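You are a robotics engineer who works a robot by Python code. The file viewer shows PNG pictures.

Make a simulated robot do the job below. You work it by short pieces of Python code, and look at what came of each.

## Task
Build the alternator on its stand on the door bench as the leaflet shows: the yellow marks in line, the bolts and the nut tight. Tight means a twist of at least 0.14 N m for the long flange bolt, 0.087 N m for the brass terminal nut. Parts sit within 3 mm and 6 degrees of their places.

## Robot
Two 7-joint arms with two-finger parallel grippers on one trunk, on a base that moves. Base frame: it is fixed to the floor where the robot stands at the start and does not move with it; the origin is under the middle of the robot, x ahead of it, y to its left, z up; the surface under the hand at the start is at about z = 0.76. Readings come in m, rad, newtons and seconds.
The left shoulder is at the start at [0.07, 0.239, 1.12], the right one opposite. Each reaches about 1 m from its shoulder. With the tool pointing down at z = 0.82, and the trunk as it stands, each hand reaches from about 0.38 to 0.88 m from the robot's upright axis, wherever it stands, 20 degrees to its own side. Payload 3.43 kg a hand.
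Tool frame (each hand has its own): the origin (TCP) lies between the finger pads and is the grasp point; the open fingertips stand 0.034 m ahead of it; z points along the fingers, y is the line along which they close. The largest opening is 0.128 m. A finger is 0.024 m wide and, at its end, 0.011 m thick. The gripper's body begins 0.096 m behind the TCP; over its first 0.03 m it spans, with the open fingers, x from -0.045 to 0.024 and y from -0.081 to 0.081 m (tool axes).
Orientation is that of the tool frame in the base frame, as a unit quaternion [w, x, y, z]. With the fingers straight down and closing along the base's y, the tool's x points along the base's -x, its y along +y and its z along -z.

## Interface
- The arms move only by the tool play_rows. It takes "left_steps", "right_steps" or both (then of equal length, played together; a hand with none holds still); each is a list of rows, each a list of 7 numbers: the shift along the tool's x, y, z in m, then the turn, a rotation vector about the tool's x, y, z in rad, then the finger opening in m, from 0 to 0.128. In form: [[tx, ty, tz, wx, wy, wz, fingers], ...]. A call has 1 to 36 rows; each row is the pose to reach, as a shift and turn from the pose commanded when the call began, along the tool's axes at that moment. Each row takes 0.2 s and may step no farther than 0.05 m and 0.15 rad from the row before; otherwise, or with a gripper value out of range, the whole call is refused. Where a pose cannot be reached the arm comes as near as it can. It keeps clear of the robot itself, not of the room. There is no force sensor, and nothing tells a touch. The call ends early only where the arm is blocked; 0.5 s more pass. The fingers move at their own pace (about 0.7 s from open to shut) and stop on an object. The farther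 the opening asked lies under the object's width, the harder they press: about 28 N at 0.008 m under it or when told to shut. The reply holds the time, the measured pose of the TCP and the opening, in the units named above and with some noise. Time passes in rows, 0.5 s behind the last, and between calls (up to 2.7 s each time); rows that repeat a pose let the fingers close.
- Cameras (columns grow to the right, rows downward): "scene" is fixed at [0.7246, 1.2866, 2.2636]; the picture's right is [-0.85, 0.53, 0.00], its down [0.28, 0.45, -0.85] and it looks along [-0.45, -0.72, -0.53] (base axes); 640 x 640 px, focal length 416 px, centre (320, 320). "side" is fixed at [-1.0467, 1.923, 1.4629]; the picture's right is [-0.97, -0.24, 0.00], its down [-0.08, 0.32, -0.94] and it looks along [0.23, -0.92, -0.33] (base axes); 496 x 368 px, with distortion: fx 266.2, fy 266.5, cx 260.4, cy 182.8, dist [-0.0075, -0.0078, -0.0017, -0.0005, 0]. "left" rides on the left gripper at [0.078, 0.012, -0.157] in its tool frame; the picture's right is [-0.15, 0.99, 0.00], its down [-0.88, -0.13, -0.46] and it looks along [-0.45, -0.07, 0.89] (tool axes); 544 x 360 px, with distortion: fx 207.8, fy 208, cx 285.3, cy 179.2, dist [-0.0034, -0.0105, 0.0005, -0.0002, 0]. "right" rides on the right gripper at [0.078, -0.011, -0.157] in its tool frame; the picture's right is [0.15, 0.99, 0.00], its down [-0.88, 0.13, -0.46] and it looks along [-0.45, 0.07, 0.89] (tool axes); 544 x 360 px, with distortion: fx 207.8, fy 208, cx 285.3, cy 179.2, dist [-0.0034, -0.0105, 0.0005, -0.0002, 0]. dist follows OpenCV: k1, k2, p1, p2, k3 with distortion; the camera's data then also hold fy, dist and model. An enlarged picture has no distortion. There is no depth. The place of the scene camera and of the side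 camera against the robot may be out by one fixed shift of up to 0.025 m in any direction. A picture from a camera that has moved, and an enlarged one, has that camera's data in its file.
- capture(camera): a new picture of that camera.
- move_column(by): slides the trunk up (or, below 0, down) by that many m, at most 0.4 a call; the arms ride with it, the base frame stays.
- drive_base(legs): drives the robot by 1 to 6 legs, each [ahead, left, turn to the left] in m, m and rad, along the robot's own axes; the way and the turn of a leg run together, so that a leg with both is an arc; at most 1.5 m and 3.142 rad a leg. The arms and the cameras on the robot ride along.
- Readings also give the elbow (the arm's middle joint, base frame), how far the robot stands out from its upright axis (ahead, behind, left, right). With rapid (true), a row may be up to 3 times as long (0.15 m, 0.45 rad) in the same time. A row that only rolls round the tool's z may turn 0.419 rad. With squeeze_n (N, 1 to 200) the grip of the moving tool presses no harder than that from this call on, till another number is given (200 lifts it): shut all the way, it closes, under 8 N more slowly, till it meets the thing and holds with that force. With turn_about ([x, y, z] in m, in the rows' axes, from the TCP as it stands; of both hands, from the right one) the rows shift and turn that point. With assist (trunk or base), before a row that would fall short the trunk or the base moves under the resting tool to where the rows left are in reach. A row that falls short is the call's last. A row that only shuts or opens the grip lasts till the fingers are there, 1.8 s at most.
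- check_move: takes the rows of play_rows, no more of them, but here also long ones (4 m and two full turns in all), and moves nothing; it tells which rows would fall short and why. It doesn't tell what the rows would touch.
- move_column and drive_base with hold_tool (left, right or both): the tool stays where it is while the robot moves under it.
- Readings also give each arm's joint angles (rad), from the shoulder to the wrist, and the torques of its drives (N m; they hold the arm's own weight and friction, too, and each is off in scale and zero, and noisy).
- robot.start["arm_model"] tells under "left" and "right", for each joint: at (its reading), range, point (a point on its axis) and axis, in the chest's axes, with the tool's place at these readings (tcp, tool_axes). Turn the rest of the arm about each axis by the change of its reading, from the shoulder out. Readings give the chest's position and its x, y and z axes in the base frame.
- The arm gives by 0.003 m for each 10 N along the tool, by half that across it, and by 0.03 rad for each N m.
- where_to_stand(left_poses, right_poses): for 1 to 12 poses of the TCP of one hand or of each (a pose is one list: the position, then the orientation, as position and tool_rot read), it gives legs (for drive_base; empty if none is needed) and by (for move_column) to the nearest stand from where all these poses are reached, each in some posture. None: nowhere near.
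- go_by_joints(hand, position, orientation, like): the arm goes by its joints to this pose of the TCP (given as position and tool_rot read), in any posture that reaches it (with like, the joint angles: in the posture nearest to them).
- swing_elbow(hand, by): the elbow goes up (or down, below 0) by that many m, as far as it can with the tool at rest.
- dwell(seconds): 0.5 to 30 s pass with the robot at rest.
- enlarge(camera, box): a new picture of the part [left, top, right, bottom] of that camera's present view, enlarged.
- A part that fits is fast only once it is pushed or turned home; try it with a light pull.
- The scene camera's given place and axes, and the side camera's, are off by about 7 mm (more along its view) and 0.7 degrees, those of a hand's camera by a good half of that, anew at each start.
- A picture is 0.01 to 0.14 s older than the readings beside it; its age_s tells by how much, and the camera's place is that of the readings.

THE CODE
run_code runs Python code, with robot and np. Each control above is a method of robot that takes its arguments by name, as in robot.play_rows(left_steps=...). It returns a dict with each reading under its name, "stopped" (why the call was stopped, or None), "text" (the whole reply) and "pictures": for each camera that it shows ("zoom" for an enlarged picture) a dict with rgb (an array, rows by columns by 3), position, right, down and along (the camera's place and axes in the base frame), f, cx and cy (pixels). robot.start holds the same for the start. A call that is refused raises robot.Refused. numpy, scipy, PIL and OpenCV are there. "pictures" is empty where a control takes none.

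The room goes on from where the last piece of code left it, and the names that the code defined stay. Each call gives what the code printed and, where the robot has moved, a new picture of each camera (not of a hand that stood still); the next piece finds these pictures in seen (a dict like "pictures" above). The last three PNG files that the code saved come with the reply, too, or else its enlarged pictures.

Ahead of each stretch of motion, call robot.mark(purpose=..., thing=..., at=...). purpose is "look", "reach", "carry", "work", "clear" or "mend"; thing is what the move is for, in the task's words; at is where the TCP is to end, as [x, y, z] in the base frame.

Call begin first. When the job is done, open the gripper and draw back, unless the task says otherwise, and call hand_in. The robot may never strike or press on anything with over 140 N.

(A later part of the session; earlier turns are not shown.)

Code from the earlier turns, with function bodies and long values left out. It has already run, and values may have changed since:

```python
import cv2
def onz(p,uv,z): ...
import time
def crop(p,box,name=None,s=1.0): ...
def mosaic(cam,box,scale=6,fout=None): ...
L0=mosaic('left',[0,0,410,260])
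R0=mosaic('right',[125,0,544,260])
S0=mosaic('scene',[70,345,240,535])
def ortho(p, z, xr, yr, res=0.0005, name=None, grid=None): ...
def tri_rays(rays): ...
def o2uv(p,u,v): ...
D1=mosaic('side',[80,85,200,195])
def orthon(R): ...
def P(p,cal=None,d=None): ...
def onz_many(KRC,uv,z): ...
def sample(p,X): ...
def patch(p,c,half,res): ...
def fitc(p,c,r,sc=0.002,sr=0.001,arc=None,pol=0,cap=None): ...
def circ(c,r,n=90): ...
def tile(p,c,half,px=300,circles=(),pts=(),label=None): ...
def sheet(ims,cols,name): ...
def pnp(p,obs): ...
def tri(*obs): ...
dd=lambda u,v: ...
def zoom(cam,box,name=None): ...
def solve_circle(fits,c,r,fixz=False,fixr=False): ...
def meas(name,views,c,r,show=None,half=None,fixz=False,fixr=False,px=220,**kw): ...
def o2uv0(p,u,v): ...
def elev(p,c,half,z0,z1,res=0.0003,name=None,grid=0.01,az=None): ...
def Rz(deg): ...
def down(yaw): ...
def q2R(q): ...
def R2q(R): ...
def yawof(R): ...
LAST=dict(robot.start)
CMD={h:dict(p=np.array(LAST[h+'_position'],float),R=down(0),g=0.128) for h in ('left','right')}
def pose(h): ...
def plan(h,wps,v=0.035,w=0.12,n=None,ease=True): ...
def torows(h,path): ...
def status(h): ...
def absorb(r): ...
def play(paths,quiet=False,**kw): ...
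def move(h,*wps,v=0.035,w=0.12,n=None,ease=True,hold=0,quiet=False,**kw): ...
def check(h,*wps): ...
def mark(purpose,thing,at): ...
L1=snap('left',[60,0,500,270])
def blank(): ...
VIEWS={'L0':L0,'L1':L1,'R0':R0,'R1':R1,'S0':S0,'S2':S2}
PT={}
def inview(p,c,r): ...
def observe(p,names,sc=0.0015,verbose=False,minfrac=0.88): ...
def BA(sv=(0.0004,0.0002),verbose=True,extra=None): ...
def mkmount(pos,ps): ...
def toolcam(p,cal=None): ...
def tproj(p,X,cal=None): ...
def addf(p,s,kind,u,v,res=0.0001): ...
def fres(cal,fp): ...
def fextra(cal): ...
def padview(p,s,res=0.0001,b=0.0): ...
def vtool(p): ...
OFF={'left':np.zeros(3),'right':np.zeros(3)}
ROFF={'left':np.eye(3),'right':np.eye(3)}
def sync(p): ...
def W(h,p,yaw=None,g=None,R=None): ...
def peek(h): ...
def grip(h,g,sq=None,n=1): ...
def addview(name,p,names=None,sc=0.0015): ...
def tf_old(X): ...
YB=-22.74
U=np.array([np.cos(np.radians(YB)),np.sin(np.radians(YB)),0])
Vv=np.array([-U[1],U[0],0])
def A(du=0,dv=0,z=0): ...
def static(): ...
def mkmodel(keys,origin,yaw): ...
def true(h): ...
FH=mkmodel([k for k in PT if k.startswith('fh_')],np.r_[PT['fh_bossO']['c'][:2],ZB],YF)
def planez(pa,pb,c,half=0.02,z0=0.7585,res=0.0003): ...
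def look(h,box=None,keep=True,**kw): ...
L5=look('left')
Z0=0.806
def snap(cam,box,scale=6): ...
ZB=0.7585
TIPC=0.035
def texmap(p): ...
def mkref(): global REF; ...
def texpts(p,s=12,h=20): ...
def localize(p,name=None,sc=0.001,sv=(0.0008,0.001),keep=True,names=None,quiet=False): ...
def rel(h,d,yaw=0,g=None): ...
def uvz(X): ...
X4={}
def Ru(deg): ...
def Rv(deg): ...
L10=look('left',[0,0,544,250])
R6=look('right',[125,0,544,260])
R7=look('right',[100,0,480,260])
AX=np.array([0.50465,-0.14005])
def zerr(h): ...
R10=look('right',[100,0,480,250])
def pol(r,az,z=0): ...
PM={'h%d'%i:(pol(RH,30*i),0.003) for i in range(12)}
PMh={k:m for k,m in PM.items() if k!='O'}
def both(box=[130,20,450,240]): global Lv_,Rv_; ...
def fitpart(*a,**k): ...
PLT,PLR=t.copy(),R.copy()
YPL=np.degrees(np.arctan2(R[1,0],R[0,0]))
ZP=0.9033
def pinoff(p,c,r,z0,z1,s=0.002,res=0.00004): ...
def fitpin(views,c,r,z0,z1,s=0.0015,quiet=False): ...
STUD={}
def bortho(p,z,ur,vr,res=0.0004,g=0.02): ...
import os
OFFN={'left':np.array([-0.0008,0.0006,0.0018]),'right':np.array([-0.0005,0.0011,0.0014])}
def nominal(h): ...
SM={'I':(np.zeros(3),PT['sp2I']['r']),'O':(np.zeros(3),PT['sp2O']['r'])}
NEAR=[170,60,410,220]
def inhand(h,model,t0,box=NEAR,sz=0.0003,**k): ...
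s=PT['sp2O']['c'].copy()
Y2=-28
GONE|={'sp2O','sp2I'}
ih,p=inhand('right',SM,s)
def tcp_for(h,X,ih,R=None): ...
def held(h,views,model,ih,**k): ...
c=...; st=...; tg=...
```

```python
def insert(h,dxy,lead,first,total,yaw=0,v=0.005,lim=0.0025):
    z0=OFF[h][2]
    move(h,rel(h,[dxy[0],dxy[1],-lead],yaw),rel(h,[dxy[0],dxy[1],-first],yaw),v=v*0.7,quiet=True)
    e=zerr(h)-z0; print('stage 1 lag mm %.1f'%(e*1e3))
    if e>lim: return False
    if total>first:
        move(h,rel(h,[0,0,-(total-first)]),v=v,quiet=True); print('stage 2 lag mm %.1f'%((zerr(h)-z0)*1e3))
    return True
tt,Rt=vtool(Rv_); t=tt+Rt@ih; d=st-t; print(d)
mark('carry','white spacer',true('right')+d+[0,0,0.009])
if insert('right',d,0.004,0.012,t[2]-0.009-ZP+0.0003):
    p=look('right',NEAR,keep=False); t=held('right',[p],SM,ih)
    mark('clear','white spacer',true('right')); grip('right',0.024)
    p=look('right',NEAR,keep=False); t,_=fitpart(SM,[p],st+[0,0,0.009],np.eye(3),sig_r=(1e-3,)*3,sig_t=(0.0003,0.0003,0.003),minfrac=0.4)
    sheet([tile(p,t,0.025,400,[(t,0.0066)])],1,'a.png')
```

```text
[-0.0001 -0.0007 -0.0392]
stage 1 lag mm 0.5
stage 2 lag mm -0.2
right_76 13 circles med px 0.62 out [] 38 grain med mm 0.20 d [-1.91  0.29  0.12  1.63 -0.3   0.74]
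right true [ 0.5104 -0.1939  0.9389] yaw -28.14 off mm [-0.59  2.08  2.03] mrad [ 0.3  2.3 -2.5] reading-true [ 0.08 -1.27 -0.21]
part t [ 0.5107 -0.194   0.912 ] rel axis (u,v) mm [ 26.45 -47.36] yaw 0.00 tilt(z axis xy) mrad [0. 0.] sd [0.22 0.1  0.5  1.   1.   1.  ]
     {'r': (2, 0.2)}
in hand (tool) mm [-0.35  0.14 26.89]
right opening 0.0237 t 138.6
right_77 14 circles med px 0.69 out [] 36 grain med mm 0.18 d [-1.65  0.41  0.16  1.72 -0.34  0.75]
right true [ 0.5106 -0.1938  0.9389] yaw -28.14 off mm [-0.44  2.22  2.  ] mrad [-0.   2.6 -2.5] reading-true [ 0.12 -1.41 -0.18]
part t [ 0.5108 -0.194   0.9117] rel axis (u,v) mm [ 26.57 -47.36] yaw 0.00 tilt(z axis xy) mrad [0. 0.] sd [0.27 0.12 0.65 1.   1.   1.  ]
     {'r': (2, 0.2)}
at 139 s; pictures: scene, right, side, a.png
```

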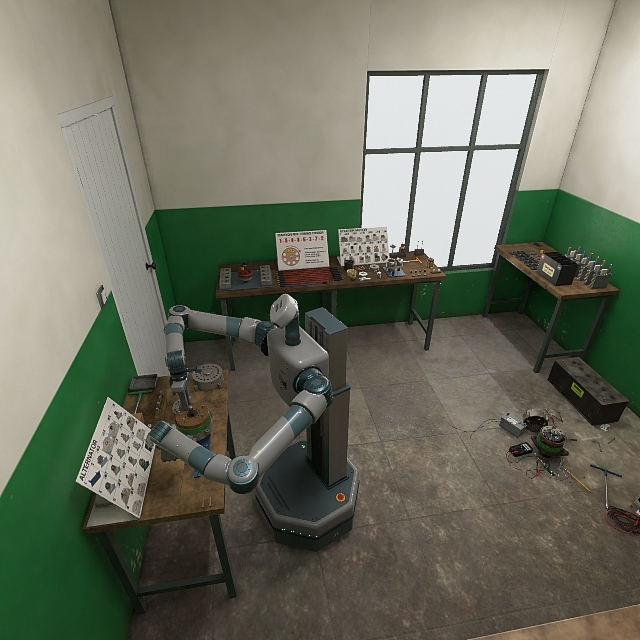

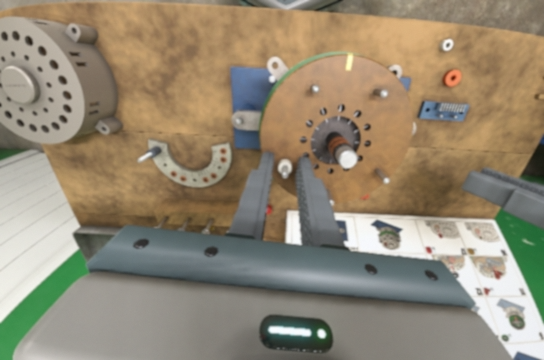

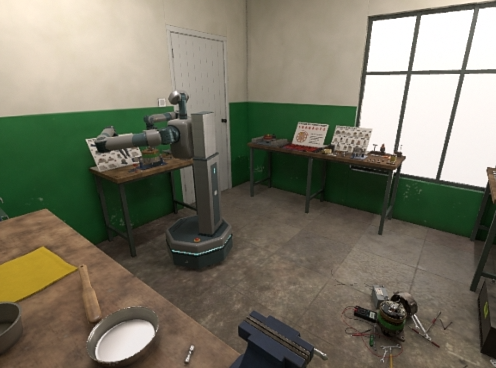

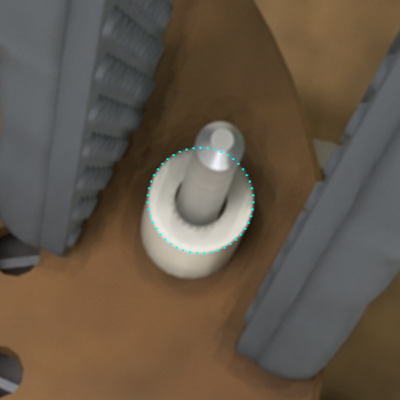

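```python
nominal('right'); s=PT['sp3O']['c'].copy(); c=true('right'); Y3=YB+10
tg=np.array([s[0],s[1],ZB+0.001+TIPC])
mark('reach','white spacer',tg)
move('right',W('right',[c[0],c[1],0.968]),W('right',A(0.07,-0.065,0.985),-24),W('right',[s[0]-0.012,s[1]+0.002,0.935],Y3,0.024),W('right',[s[0],s[1],0.865],Y3),W('right',tg+[0,0,0.012]),W('right',tg),v=0.033)
ih,p=inhand('right',SM,s)
if abs(ih[0])<0.003 and abs(ih[1])<0.002 and 0.0255<ih[2]<0.0295:
    grip('right',0.0,sq=15); GONE|={'sp3O','sp3I'}
    ih,p=inhand('right',SM,s)
    if 0.010<LAST['right_gripper_width']<0.0135:
        c=true('right'); st=STUD[0]; tg=tcp_for('right',[st[0],st[1],ZP+0.0245+0.005+0.009],ih); OFF['right']=np.array([-0.0005,0.0018,0.0018])
        mark('carry','white spacer',tg)
        move('right',W('right',[c[0],c[1],0.87]),W('right',[c[0]-0.025,c[1]+0.015,0.945]),W('right',tg+[0.035,-0.035,0.018]),W('right',tg+[0.003,-0.003,0.009]),W('right',tg),v=0.03)
        Rv_=look('right',[130,20,450,240],keep=False); t=held('right',[Rv_],SM,ih); print('spacer - stud',np.round((t-st)*1e3,2))
        sheet([tile(Rv_,t,0.025,400,[(t,0.0066),(t-[0,0,0.009],0.0066),(st,0.0028)])],1,'a.png')
```

```text
right p [ 0.6764 -0.3211  0.7944] yaw -12.7 err mm [-1.2  0.1  1.3] mrad [ 2.2  1.8 -0.1] g 0.0237 
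   q [ 1.5   0.76 -1.69  1.47 -1.61  1.4  -2.2 ] tau [24.69, 2.56, 7.79, -0.76, -0.18, -0.08, 0.12] elbow [0.4011, -0.5146, 1.0912]
right_78 2 circles med px 0.24 out [] 11 grain med mm 0.15 d [ 0.    0.22  0.17 -0.58 -0.16  0.68]
right true [ 0.677  -0.3208  0.7942] yaw -12.76 off mm [-0.59  0.44  1.09] mrad [ 2.1  2.8 -0.3] reading-true [-0.58 -0.34  0.21]
part t [ 0.6771 -0.3201  0.7676] rel axis (u,v) mm [228.63 -99.45] yaw 0.00 tilt(z axis xy) mrad [0. 0.] sd [0.15 0.06 0.3  1.   1.   1.  ]
     {'r': (2, 0.0)}
in hand (tool) mm [-0.04  0.58 26.58]
right opening 0.0121 t 142.9
right_79 1 circles med px 0.05 out [] 5 grain med mm 0.12 d [ 0.    0.2   0.02 -0.66 -0.12  0.74]
right true [ 0.6766 -0.3206  0.7941] yaw -12.75 off mm [-0.94  0.6   0.99] mrad [ 3.   3.5 -0.2] reading-true [-0.63 -0.21  0.31]
part t [ 0.6769 -0.3205  0.7676] rel axis (u,v) mm [228.6  -99.82] yaw 0.00 tilt(z axis xy) mrad [0. 0.] sd [0.15 0.06 0.3  1.   1.   1.  ]
     {'r': (2, 0.3)}
in hand (tool) mm [-0.34  0.12 26.48]
right p [ 0.5539 -0.1617  0.9673] yaw -12.7 err mm [-0.3  1.5  0.8] mrad [ 2.4  3.8 -0.1] g 0.0121 
   q [ 1.78  0.66 -1.61  1.94 -1.38  1.59 -1.64] tau [22.08, 0.8, 7.43, -2.08, -0.2, -0.04, 0.05] elbow [0.4231, -0.4771, 1.1916]
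right_80 21 circles med px 0.47 out [] 129 grain med mm 0.19 d [-0.78  0.17  0.56  0.91  0.57  0.05]
right true [ 0.554  -0.1615  0.9671] yaw -12.78 off mm [-0.19  1.72  0.62] mrad [ 2.4  5.  -0.7] reading-true [-0.12 -0.23  0.2 ]
part t [ 0.554  -0.1613  0.9406] rel axis (u,v) mm [53.76 -0.48] yaw 0.00 tilt(z axis xy) mrad [0. 0.] sd [0.24 0.07 0.5  1.   1.   1.  ]
     {'r': (2, 0.7)}
in hand (tool) mm [-0.13  0.17 26.52]
spacer - stud [ 0.07  0.   37.28]
at 146 s; pictures: scene, right, side, a.png
```

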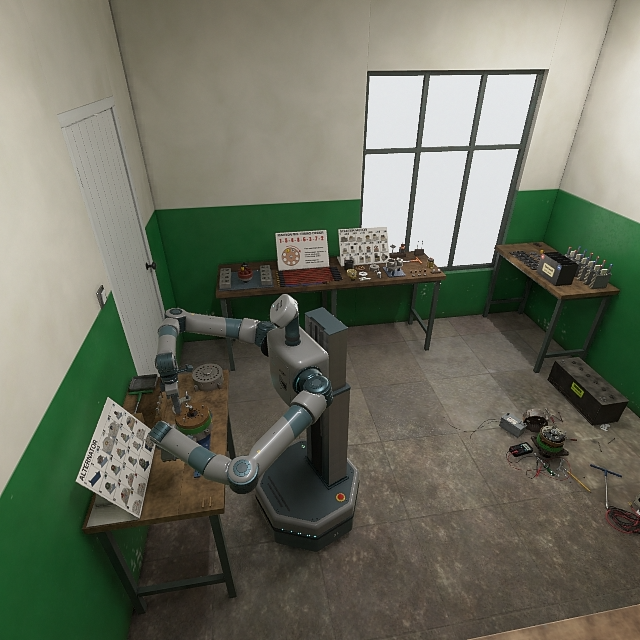

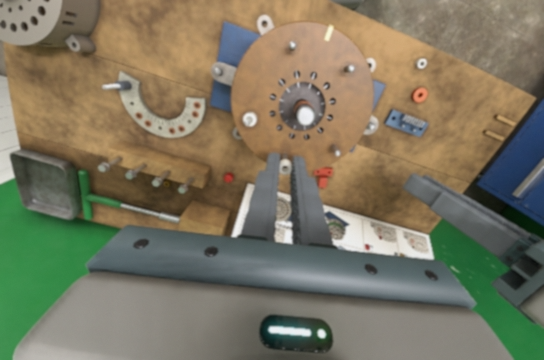

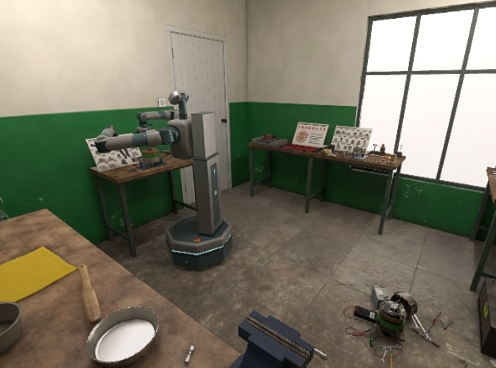

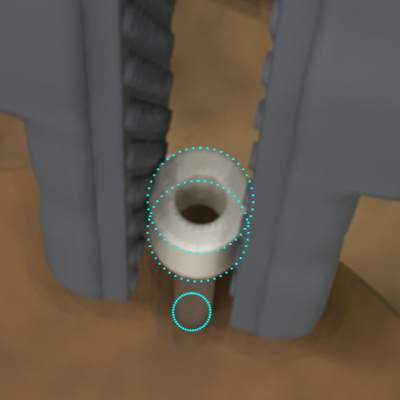

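```python
def place_spacer(h,view,st,ih):
    tt,Rt=vtool(view); t=tt+Rt@ih; d=st-t; print(d)
    mark('carry','white spacer',true(h)+d+[0,0,0.009])
    if insert(h,d,0.003,0.011,t[2]-0.009-ZP+0.0003):
        mark('clear','white spacer',true(h)); grip(h,0.024)
        p=look(h,NEAR,keep=False); t,_=fitpart(SM,[p],st+[0,0,0.009],np.eye(3),sig_r=(1e-3,)*3,sig_t=(0.0003,0.0003,0.003),minfrac=0.4)
        return tile(p,t,0.025,400,[(t,0.0066)])
im=place_spacer('right',Rv_,st,ih)
H=np.array([PT['rect_h%d'%i]['c'] for i in (1,2,3)]); print(H,np.linalg.norm(H[0]-H[1]),np.linalg.norm(H[2]-H[1]))
dv=H[0]-H[2]; YR=np.degrees(np.arctan2(-dv[0],dv[1])); RCN=H.mean(0)-Rz(YR)@np.array([0.054*2/3,0,0]); print(YR,RCN,uvz(RCN))
RM={'h%d'%a:(pol(0.054,a),0.003) for a in (60,0,-60)}
vs=[R10,R6,L5]
ims=[im,tile(R10,RCN,0.075,700,[(RCN,0.0665),(RCN,0.041)]+[(RCN+Rz(YR)@m[0],m[1]) for m in RM.values()]),elev(L5,X4['rect_post'],0.02,0.755,0.825,res=0.0001,grid=0.005)]
sheet(ims,3,'a.png') if False else sheet([ims[1],np.hstack([cv2.resize(ims[0],(300,300)).repeat(1,0),np.zeros((300,0,3),np.uint8)]),],2,'a.png'); sheet([ims[2]],1,'b.png')
```

```text
[-0.0003  0.0001 -0.0373]
stage 1 lag mm 1.2
stage 2 lag mm -0.2
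right opening 0.0238 t 149.1
right_81 7 circles med px 0.50 out ['B_h4', 'B_h6', 'B_h8'] 39 grain med mm 0.18 d [-0.69  0.73  0.47 -0.11  0.81  0.38]
right true [ 0.5528 -0.1622  0.9391] yaw -12.78 off mm [-1.09  0.87  1.21] mrad [ 3.   2.9 -0.7] reading-true [ 0.47  0.63 -0.78]
part t [ 0.554  -0.1613  0.9123] rel axis (u,v) mm [53.69 -0.51] yaw 0.00 tilt(z axis xy) mrad [0. 0.] sd [0.3 0.3 3.  1.  1.  1. ]
     {}
[[ 0.5323 -0.3236  0.7666]
 [ 0.5391 -0.3772  0.7666]
 [ 0.4962 -0.4098  0.7665]] 0.05398341288104618 0.05390424822142916
-22.725308130915707 [ 0.4893 -0.3563  0.7666] [ 0.0694 -0.2054  0.7666]
at 149 s; pictures: scene, right, side, a.png, b.png
```

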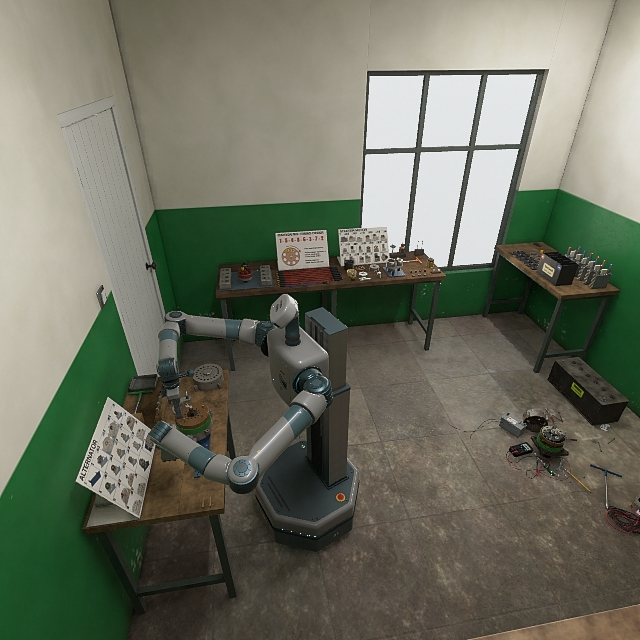

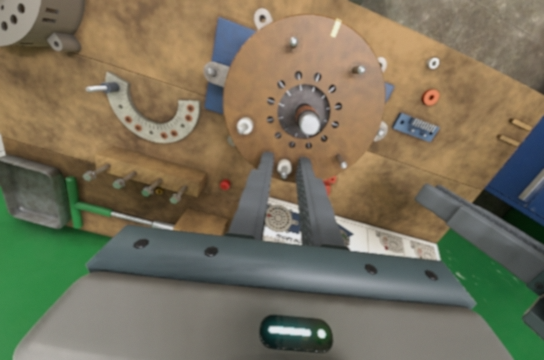

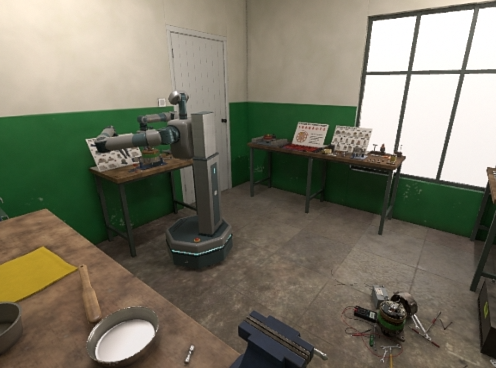

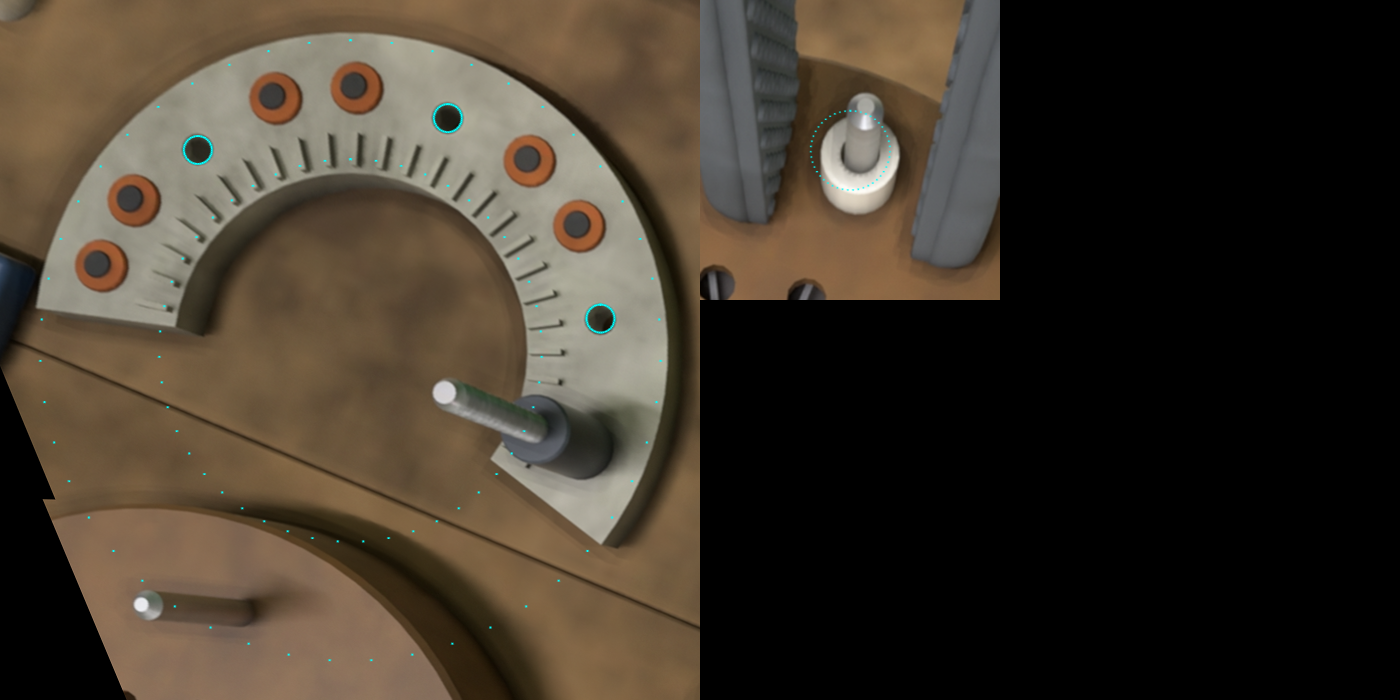

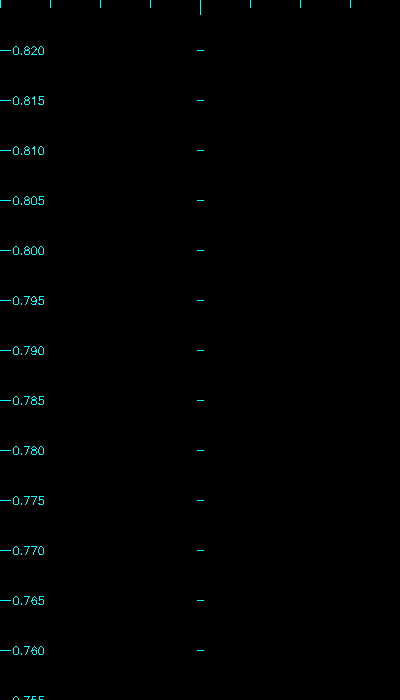

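```python
BH=['B_h%d'%i for i in range(12)]
def replate(views):
    global PLT,PLR,YPL
    t,R=fitpart(PMh,views,PLT,PLR,sc=0.0025,sig_r=(0.01,0.01,0.05),sig_t=(0.003,0.003,0.0005))
    PLT,PLR=t,R; YPL=np.degrees(np.arctan2(R[1,0],R[0,0]))
    for i in range(12): PT['B_h%d'%i]['c']=PLT+PLR@PM['h%d'%i][0]
    for a in (60,0,-60): STUD[a]=PLT+PLR@pol(0.054,a)
GONE|=set(BH)
vs=both([100,0,480,250]); replate(vs); _=fitpart(FH,vs,A(z=Z0),Rz(YB),sc=0.001)
meas('st_coreO',[Lv_],A(z=0.8823),0.076,None,sr=0.0005,sc=0.002,fixr=True,fixz=True)
sheet([elev(Lv_,AX,0.09,0.84,0.96,res=0.0002,grid=0.01)],1,'a.png')
```

```text
right_82 10 circles med px 0.62 out ['A_lugFR'] 162 grain med mm 0.21 d [-0.98  0.6   0.35 -0.18  0.91  0.47]
right true [ 0.5529 -0.1623  0.939 ] yaw -12.78 off mm [-1.02  0.82  1.16] mrad [ 3.2  3.2 -0.7] reading-true [ 0.39  0.68 -0.72]
left_83 7 circles med px 0.39 out ['A_lugFL'] 88 grain med mm 0.19 d [-0.99  0.04 -0.95  1.66 -1.32 -0.34]
left true [0.6236 0.0281 0.9003] yaw -22.64 off mm [-0.69  1.49  2.11] mrad [ 1.1 -4.3  3.4] reading-true [-1.43 -0.45  1.19]
part t [ 0.5039 -0.1416  0.9034] rel axis (u,v) mm [-0.04 -1.71] yaw -23.57 tilt(z axis xy) mrad [ 0.5 -0.1] sd [0.02 0.02 0.03 1.47 1.24 0.68]
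     {'l': (11, 0.9), 'r': (13, 1.1)}
part t [ 0.5046 -0.1406  0.8064] rel axis (u,v) mm [ 0.12 -0.54] yaw -22.73 tilt(z axis xy) mrad [2.3 4.5] sd [0.09 0.19 0.56 6.56 2.28 1.36]
     {'l': (2, 0.0), 'r': (1, 0.0)}
st_coreO   [ 0.5045 -0.1408  0.8823] r=76.00 (0.00 0.01 r75.99 f0.5)
at 149 s; pictures: a.png
```

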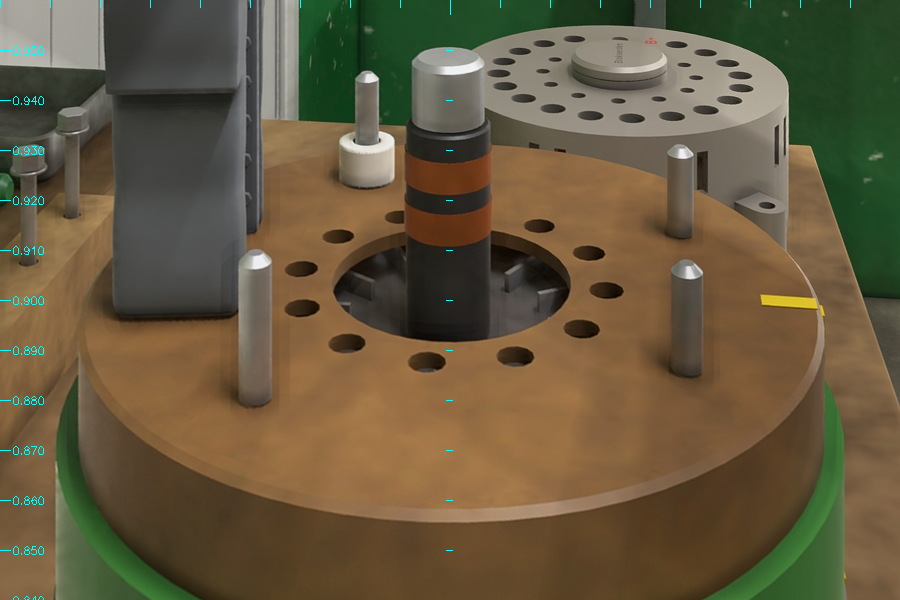

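```python
GONE-=set(BH)
nominal('right'); c=true('right'); YRG=YR-90
gp=RCN+Rz(YR)@pol(0.053,0); tg=np.array([gp[0],gp[1],ZB+0.0008+TIPC])
mark('reach','rectifier',tg)
move('right',W('right',[c[0],c[1],0.972]),W('right',A(0.07,-0.06,0.99),-35,0.034),W('right',A(0.115,-0.17,0.95),-90,0.042),W('right',[gp[0],gp[1],0.87],YRG),W('right',tg+[0,0,0.012]),W('right',tg),v=0.035)
Rr=look('right',[130,0,450,240],keep=False)
t,R=fitpart(RM,[Rr],RCN,Rz(YR),sig_t=(0.003,0.003,0.0002),sig_r=(1e-3,1e-3,0.03))
nominal('left'); s=PT['sp1O']['c'].copy(); tg=np.array([s[0],s[1],ZB+0.001+TIPC])
mark('reach','white spacer',tg)
move('left',W('left',A(-0.05,0.19,0.885),R=Ru(-8)@down(YB),g=0.024),W('left',[s[0],s[1],0.84],YB),W('left',tg+[0,0,0.012]),W('left',tg),v=0.033)
ih,p=inhand('left',SM,s)
sheet([tile(Rr,RCN+0.03*U,0.075,600,[(t+R@m[0],m[1]) for m in RM.values()])],1,'a.png')
```

```text
right p [ 0.5369 -0.3757  0.7951] yaw -112.7 err mm [-1.8  2.2  2.2] mrad [1.7 1.1 0.7] g 0.0416 
   q [ 1.58  1.09 -1.83  1.94 -1.66  1.34 -0.3 ] tau [17.41, 1.36, 7.44, -0.25, -0.2, -0.04, 0.1] elbow [0.2971, -0.606, 1.1136]
right_84 2 circles med px 0.79 out [] 43 grain med mm 0.19 d [-0.5  -0.55  1.79  0.11 -0.79  0.13]
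right true [ 0.5379 -0.3764  0.7943] yaw -112.73 off mm [-0.76  1.45  1.36] mrad [ 1.2  1.6 -0.1] reading-true [-1.02  0.71  0.84]
part t [ 0.4893 -0.3562  0.7665] rel axis (u,v) mm [  69.42 -205.29] yaw -22.73 tilt(z axis xy) mrad [ 0.1 -0.1] sd [0.06 0.12 0.18 1.   0.99 2.07]
     {'r': (2, 0.2)}
left p [0.4731 0.0531 0.7934] yaw -22.7 err mm [-0.7  1.4  0.7] mrad [-3.1  4.7  0.1] g 0.0236 
   q [ 1.39  0.44 -1.61  2.08 -1.78  1.54 -1.89] tau [24.18, -0.07, 8.95, 0.91, -0.07, -0.01, -0.05] elbow [0.4632, 0.3938, 1.0471]
left_85 2 circles med px 0.58 out [] 20 grain med mm 0.20 d [-0.5  -0.15  0.56  1.08 -1.41 -0.02]
left true [0.4738 0.0524 0.7942] yaw -22.56 off mm [-0.01  0.79  1.51] mrad [-2.1  2.2  3.1] reading-true [-0.74  0.65 -0.81]
part t [0.473  0.0523 0.7676] rel axis (u,v) mm [-103.57  165.2 ] yaw 0.00 tilt(z axis xy) mrad [0. 0.] sd [0.13 0.09 0.3  1.   1.   1.  ]
     {'l': (2, 0.0)}
in hand (tool) mm [ 0.71 -0.35 26.57]
at 156 s; pictures: scene, right, left, side, a.png
```

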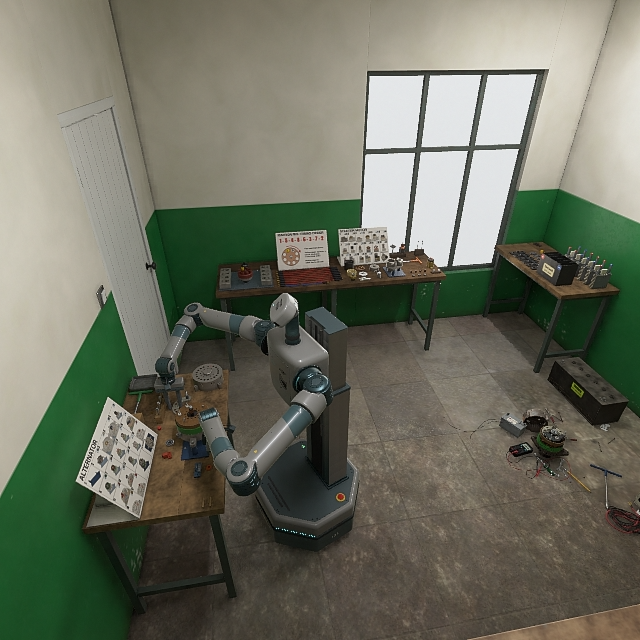

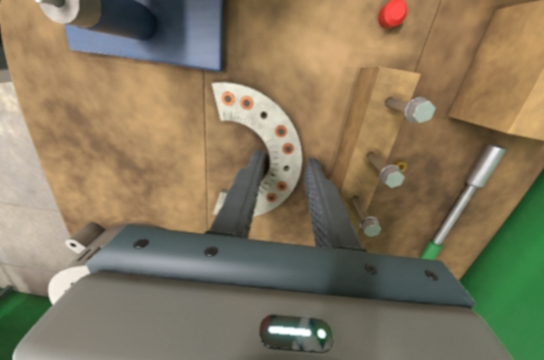

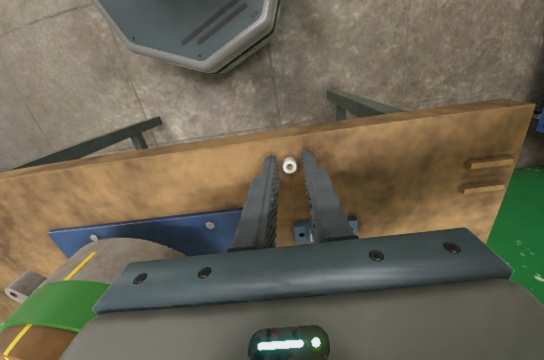

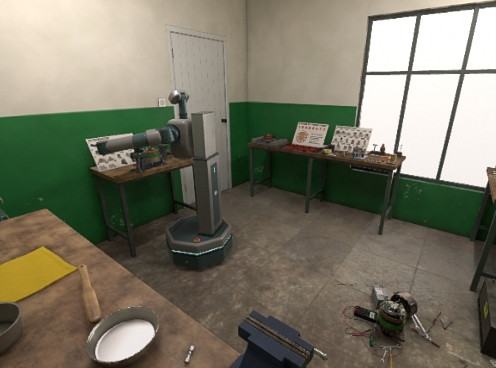

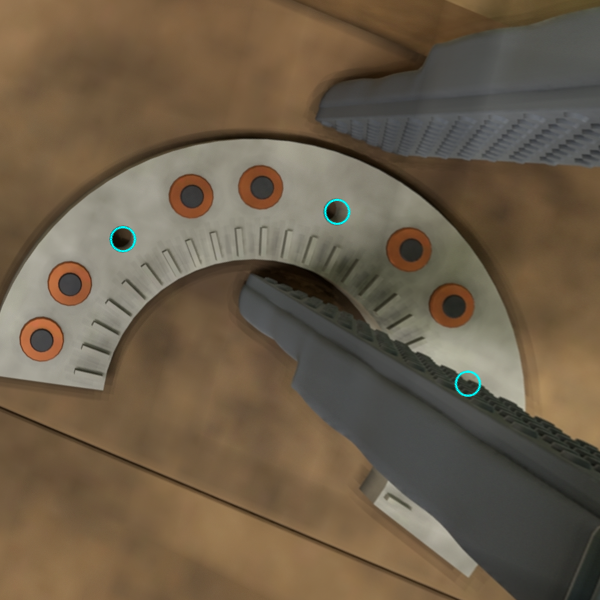

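```python
grip('left',0.0,sq=15); GONE|={'sp1O','sp1I'}
ih,p=inhand('left',SM,s)
def place_spacer(h,view,st,ih):
    tt,Rt=vtool(view); t=tt+Rt@ih; d=st-t; print(d)
    mark('carry','white spacer',true(h)+d+[0,0,0.009])
    if insert(h,d,0.003,0.011,t[2]-0.009-ZP-0.0005):
        mark('clear','white spacer',true(h)); grip(h,0.024)
        p=look(h,[130,20,450,240],keep=False); t,_=fitpart(SM,[p],st+[0,0,0.009],np.eye(3),sig_r=(1e-3,)*3,sig_t=(0.001,0.001,0.003),minfrac=0.4)
        return p,tile(p,t,0.025,400,[(t,0.0066)])
if 0.010<LAST['left_gripper_width']<0.0135:
    c=true('left'); st=STUD[60]; tg=tcp_for('left',[st[0],st[1],ZP+0.0245+0.005+0.009],ih); nominal('left')
    mark('carry','white spacer',tg)
    move('left',W('left',[c[0],c[1],0.85]),W('left',A(-0.06,0.145,0.95)),W('left',tg+0.04*Vv-0.02*U+[0,0,0.02]),W('left',tg+0.003*Vv+[0,0,0.009]),W('left',tg),v=0.03)
    Lv_=look('left',[100,0,460,240],keep=False); replate([Lv_]); st=STUD[60]; t=held('left',[Lv_],SM,ih); print('spacer - stud',np.round((t-st)*1e3,2))
    if np.linalg.norm((t-st)[:2])<0.003:
        p,im=place_spacer('left',Lv_,st,ih); replate([p]); sheet([im],1,'a.png')
```

```text
left opening 0.0123 t 157.3
left_86 0 circles med px 0.00 out [] 27 grain med mm 0.19 d [ 0.01 -0.04  0.79  0.84  0.23 -1.1 ]
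left true [0.4733 0.0526 0.7943] yaw -22.64 off mm [-0.53  0.98  1.57] mrad [-2.2  1.6  1.8] reading-true [-0.52 -0.74 -0.07]
part t [0.4726 0.0529 0.7676] rel axis (u,v) mm [-104.13  165.58] yaw 0.00 tilt(z axis xy) mrad [0. 0.] sd [0.13 0.08 0.3  1.   1.   1.  ]
     {'l': (2, 0.1)}
in hand (tool) mm [ 0.73  0.05 26.62]
left p [ 0.5473 -0.1109  0.9685] yaw -22.6 err mm [-1.6 -0.5  1.9] mrad [0.8 3.9 2.5] g 0.0123 
   q [ 1.67  0.04 -1.46  1.56 -1.48  1.69 -2.01] tau [27.34, -1.0, 9.46, -0.95, -0.08, -0.04, 0.04] elbow [0.4945, 0.2225, 1.1652]
left_87 21 circles med px 0.32 out ['A_lugFL'] 174 grain med mm 0.17 d [-0.52 -0.9  -0.69 -0.56  0.04 -0.47]
left true [ 0.5484 -0.1107  0.968 ] yaw -22.61 off mm [-0.44 -0.25  1.39] mrad [0.6 0.1 2.3] reading-true [-1.14 -0.24  0.49]
part t [ 0.5039 -0.1415  0.9037] rel axis (u,v) mm [-0.12 -1.6 ] yaw -23.58 tilt(z axis xy) mrad [1.3 1.4] sd [0.03 0.07 0.21 4.14 4.23 1.05]
     {'l': (13, 0.2)}
part t [ 0.5477 -0.1103  0.9414] rel axis (u,v) mm [28.22 44.1 ] yaw 0.00 tilt(z axis xy) mrad [0. 0.] sd [0.2  0.12 0.5  1.   1.   1.  ]
     {'l': (2, 0.2)}
in hand (tool) mm [ 0.8   0.06 26.65]
spacer - stud [ 0.35 -0.86 37.75]
[-0.0004  0.0009 -0.0378]
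stage 1 lag mm 1.0
stage 2 lag mm 1.1
left opening 0.0242 t 163.5
left_88 17 circles med px 0.48 out ['A_lugFL'] 103 grain med mm 0.16 d [-1.93 -0.45  0.87 -0.29  0.43  0.59]
left true [ 0.5476 -0.1095  0.9396] yaw -22.62 off mm [-0.86 -0.02  1.59] mrad [2.1 2.4 2.2] reading-true [-0.71  0.23  0.49]
part t [ 0.5475 -0.1093  0.9121] rel axis (u,v) mm [27.6  44.95] yaw 0.00 tilt(z axis xy) mrad [0. 0.] sd [0.66 0.35 1.7  1.   1.   1.  ]
     {'l': (2, 0.1)}
part t [ 0.5039 -0.1413  0.9039] rel axis (u,v) mm [-0.22 -1.47] yaw -23.40 tilt(z axis xy) mrad [ 2.3 -0.8] sd [0.03 0.07 0.18 3.72 3.62 1.  ]
     {'l': (11, 0.2)}
at 164 s; pictures: scene, left, side, a.png
```

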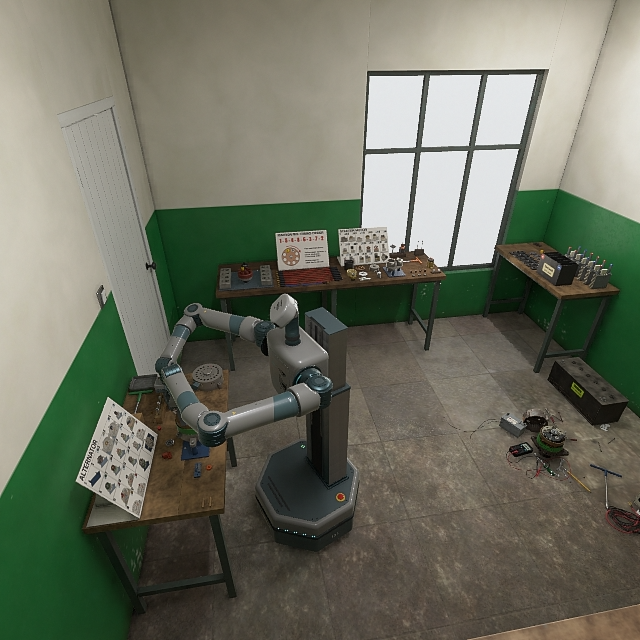

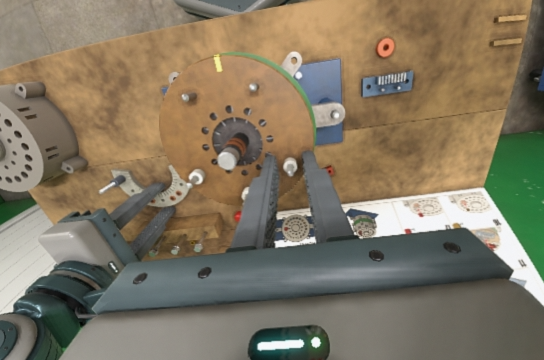

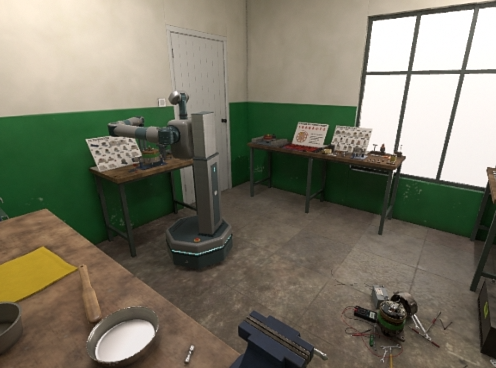

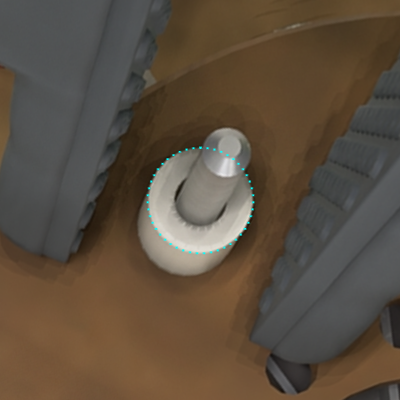

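```python
LTL=tri((S0,(35,823)),(D1,dd(70,659)))[0]; LBL=tri((S0,(420,1049)),(D1,dd(240,1046)))[0]; LBR=tri((S0,(529,540)),(D1,dd(789,925)),(R0,(1272,1297)))[0]
def leafview(p,box,s=2.0):
    l,t_,r_,b=box; X,Y=np.meshgrid(np.arange(l,r_,1/s)/1800,np.arange(t_,b,1/s)/1350)
    Pn=LTL+X[...,None]*(LBR-LBL)+Y[...,None]*(LBL-LTL); return np.clip(sample(p,Pn),0,255).astype(np.uint8)
sheet([leafview(R7,(1410,430,1780,740),1.6),leafview(L0,(40,760,410,1070),1.6),leafview(R7,(1070,430,1440,740),1.6),leafview(L1,(1280,1010,1740,1330),1.3),leafview(R7,(40,730,410,1040),1.6),leafview(R7,(1410,730,1780,1040),1.6)],3,'a.png')
rg=(PT['regholeL']['c']+PT['regholeR']['c'])/2; a=PT['regholeL']['c']-PT['regholeR']['c']; YRE=np.degrees(np.arctan2(-a[0],a[1])); print(uvz(rg),np.linalg.norm(a),YRE,PT['regholeL']['r'])
u0,v0,_=uvz(rg)
sheet([bortho(L10,rg[2],(u0-0.025,u0+0.025),(v0-0.045,v0+0.045),0.00015,0.01),bortho(L1,rg[2],(u0-0.025,u0+0.025),(v0-0.045,v0+0.045),0.00015,0.01),
       bortho(L1,0.7665,(0.09,0.16),(0.05,0.14),0.00015,0.01),bortho(L5,0.7665,(0.09,0.16),(0.05,0.14),0.00015,0.01),bortho(S0,0.7665,(0.09,0.16),(0.05,0.14),0.00015,0.01),bortho(R7,0.7665,(0.09,0.16),(0.05,0.14),0.00015,0.01)],3,'b.png')
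```

```text
[-0.0184  0.1946  0.7667] 0.054000950587844924 -22.799851323432836 0.003
at 164 s; pictures: a.png, b.png
```

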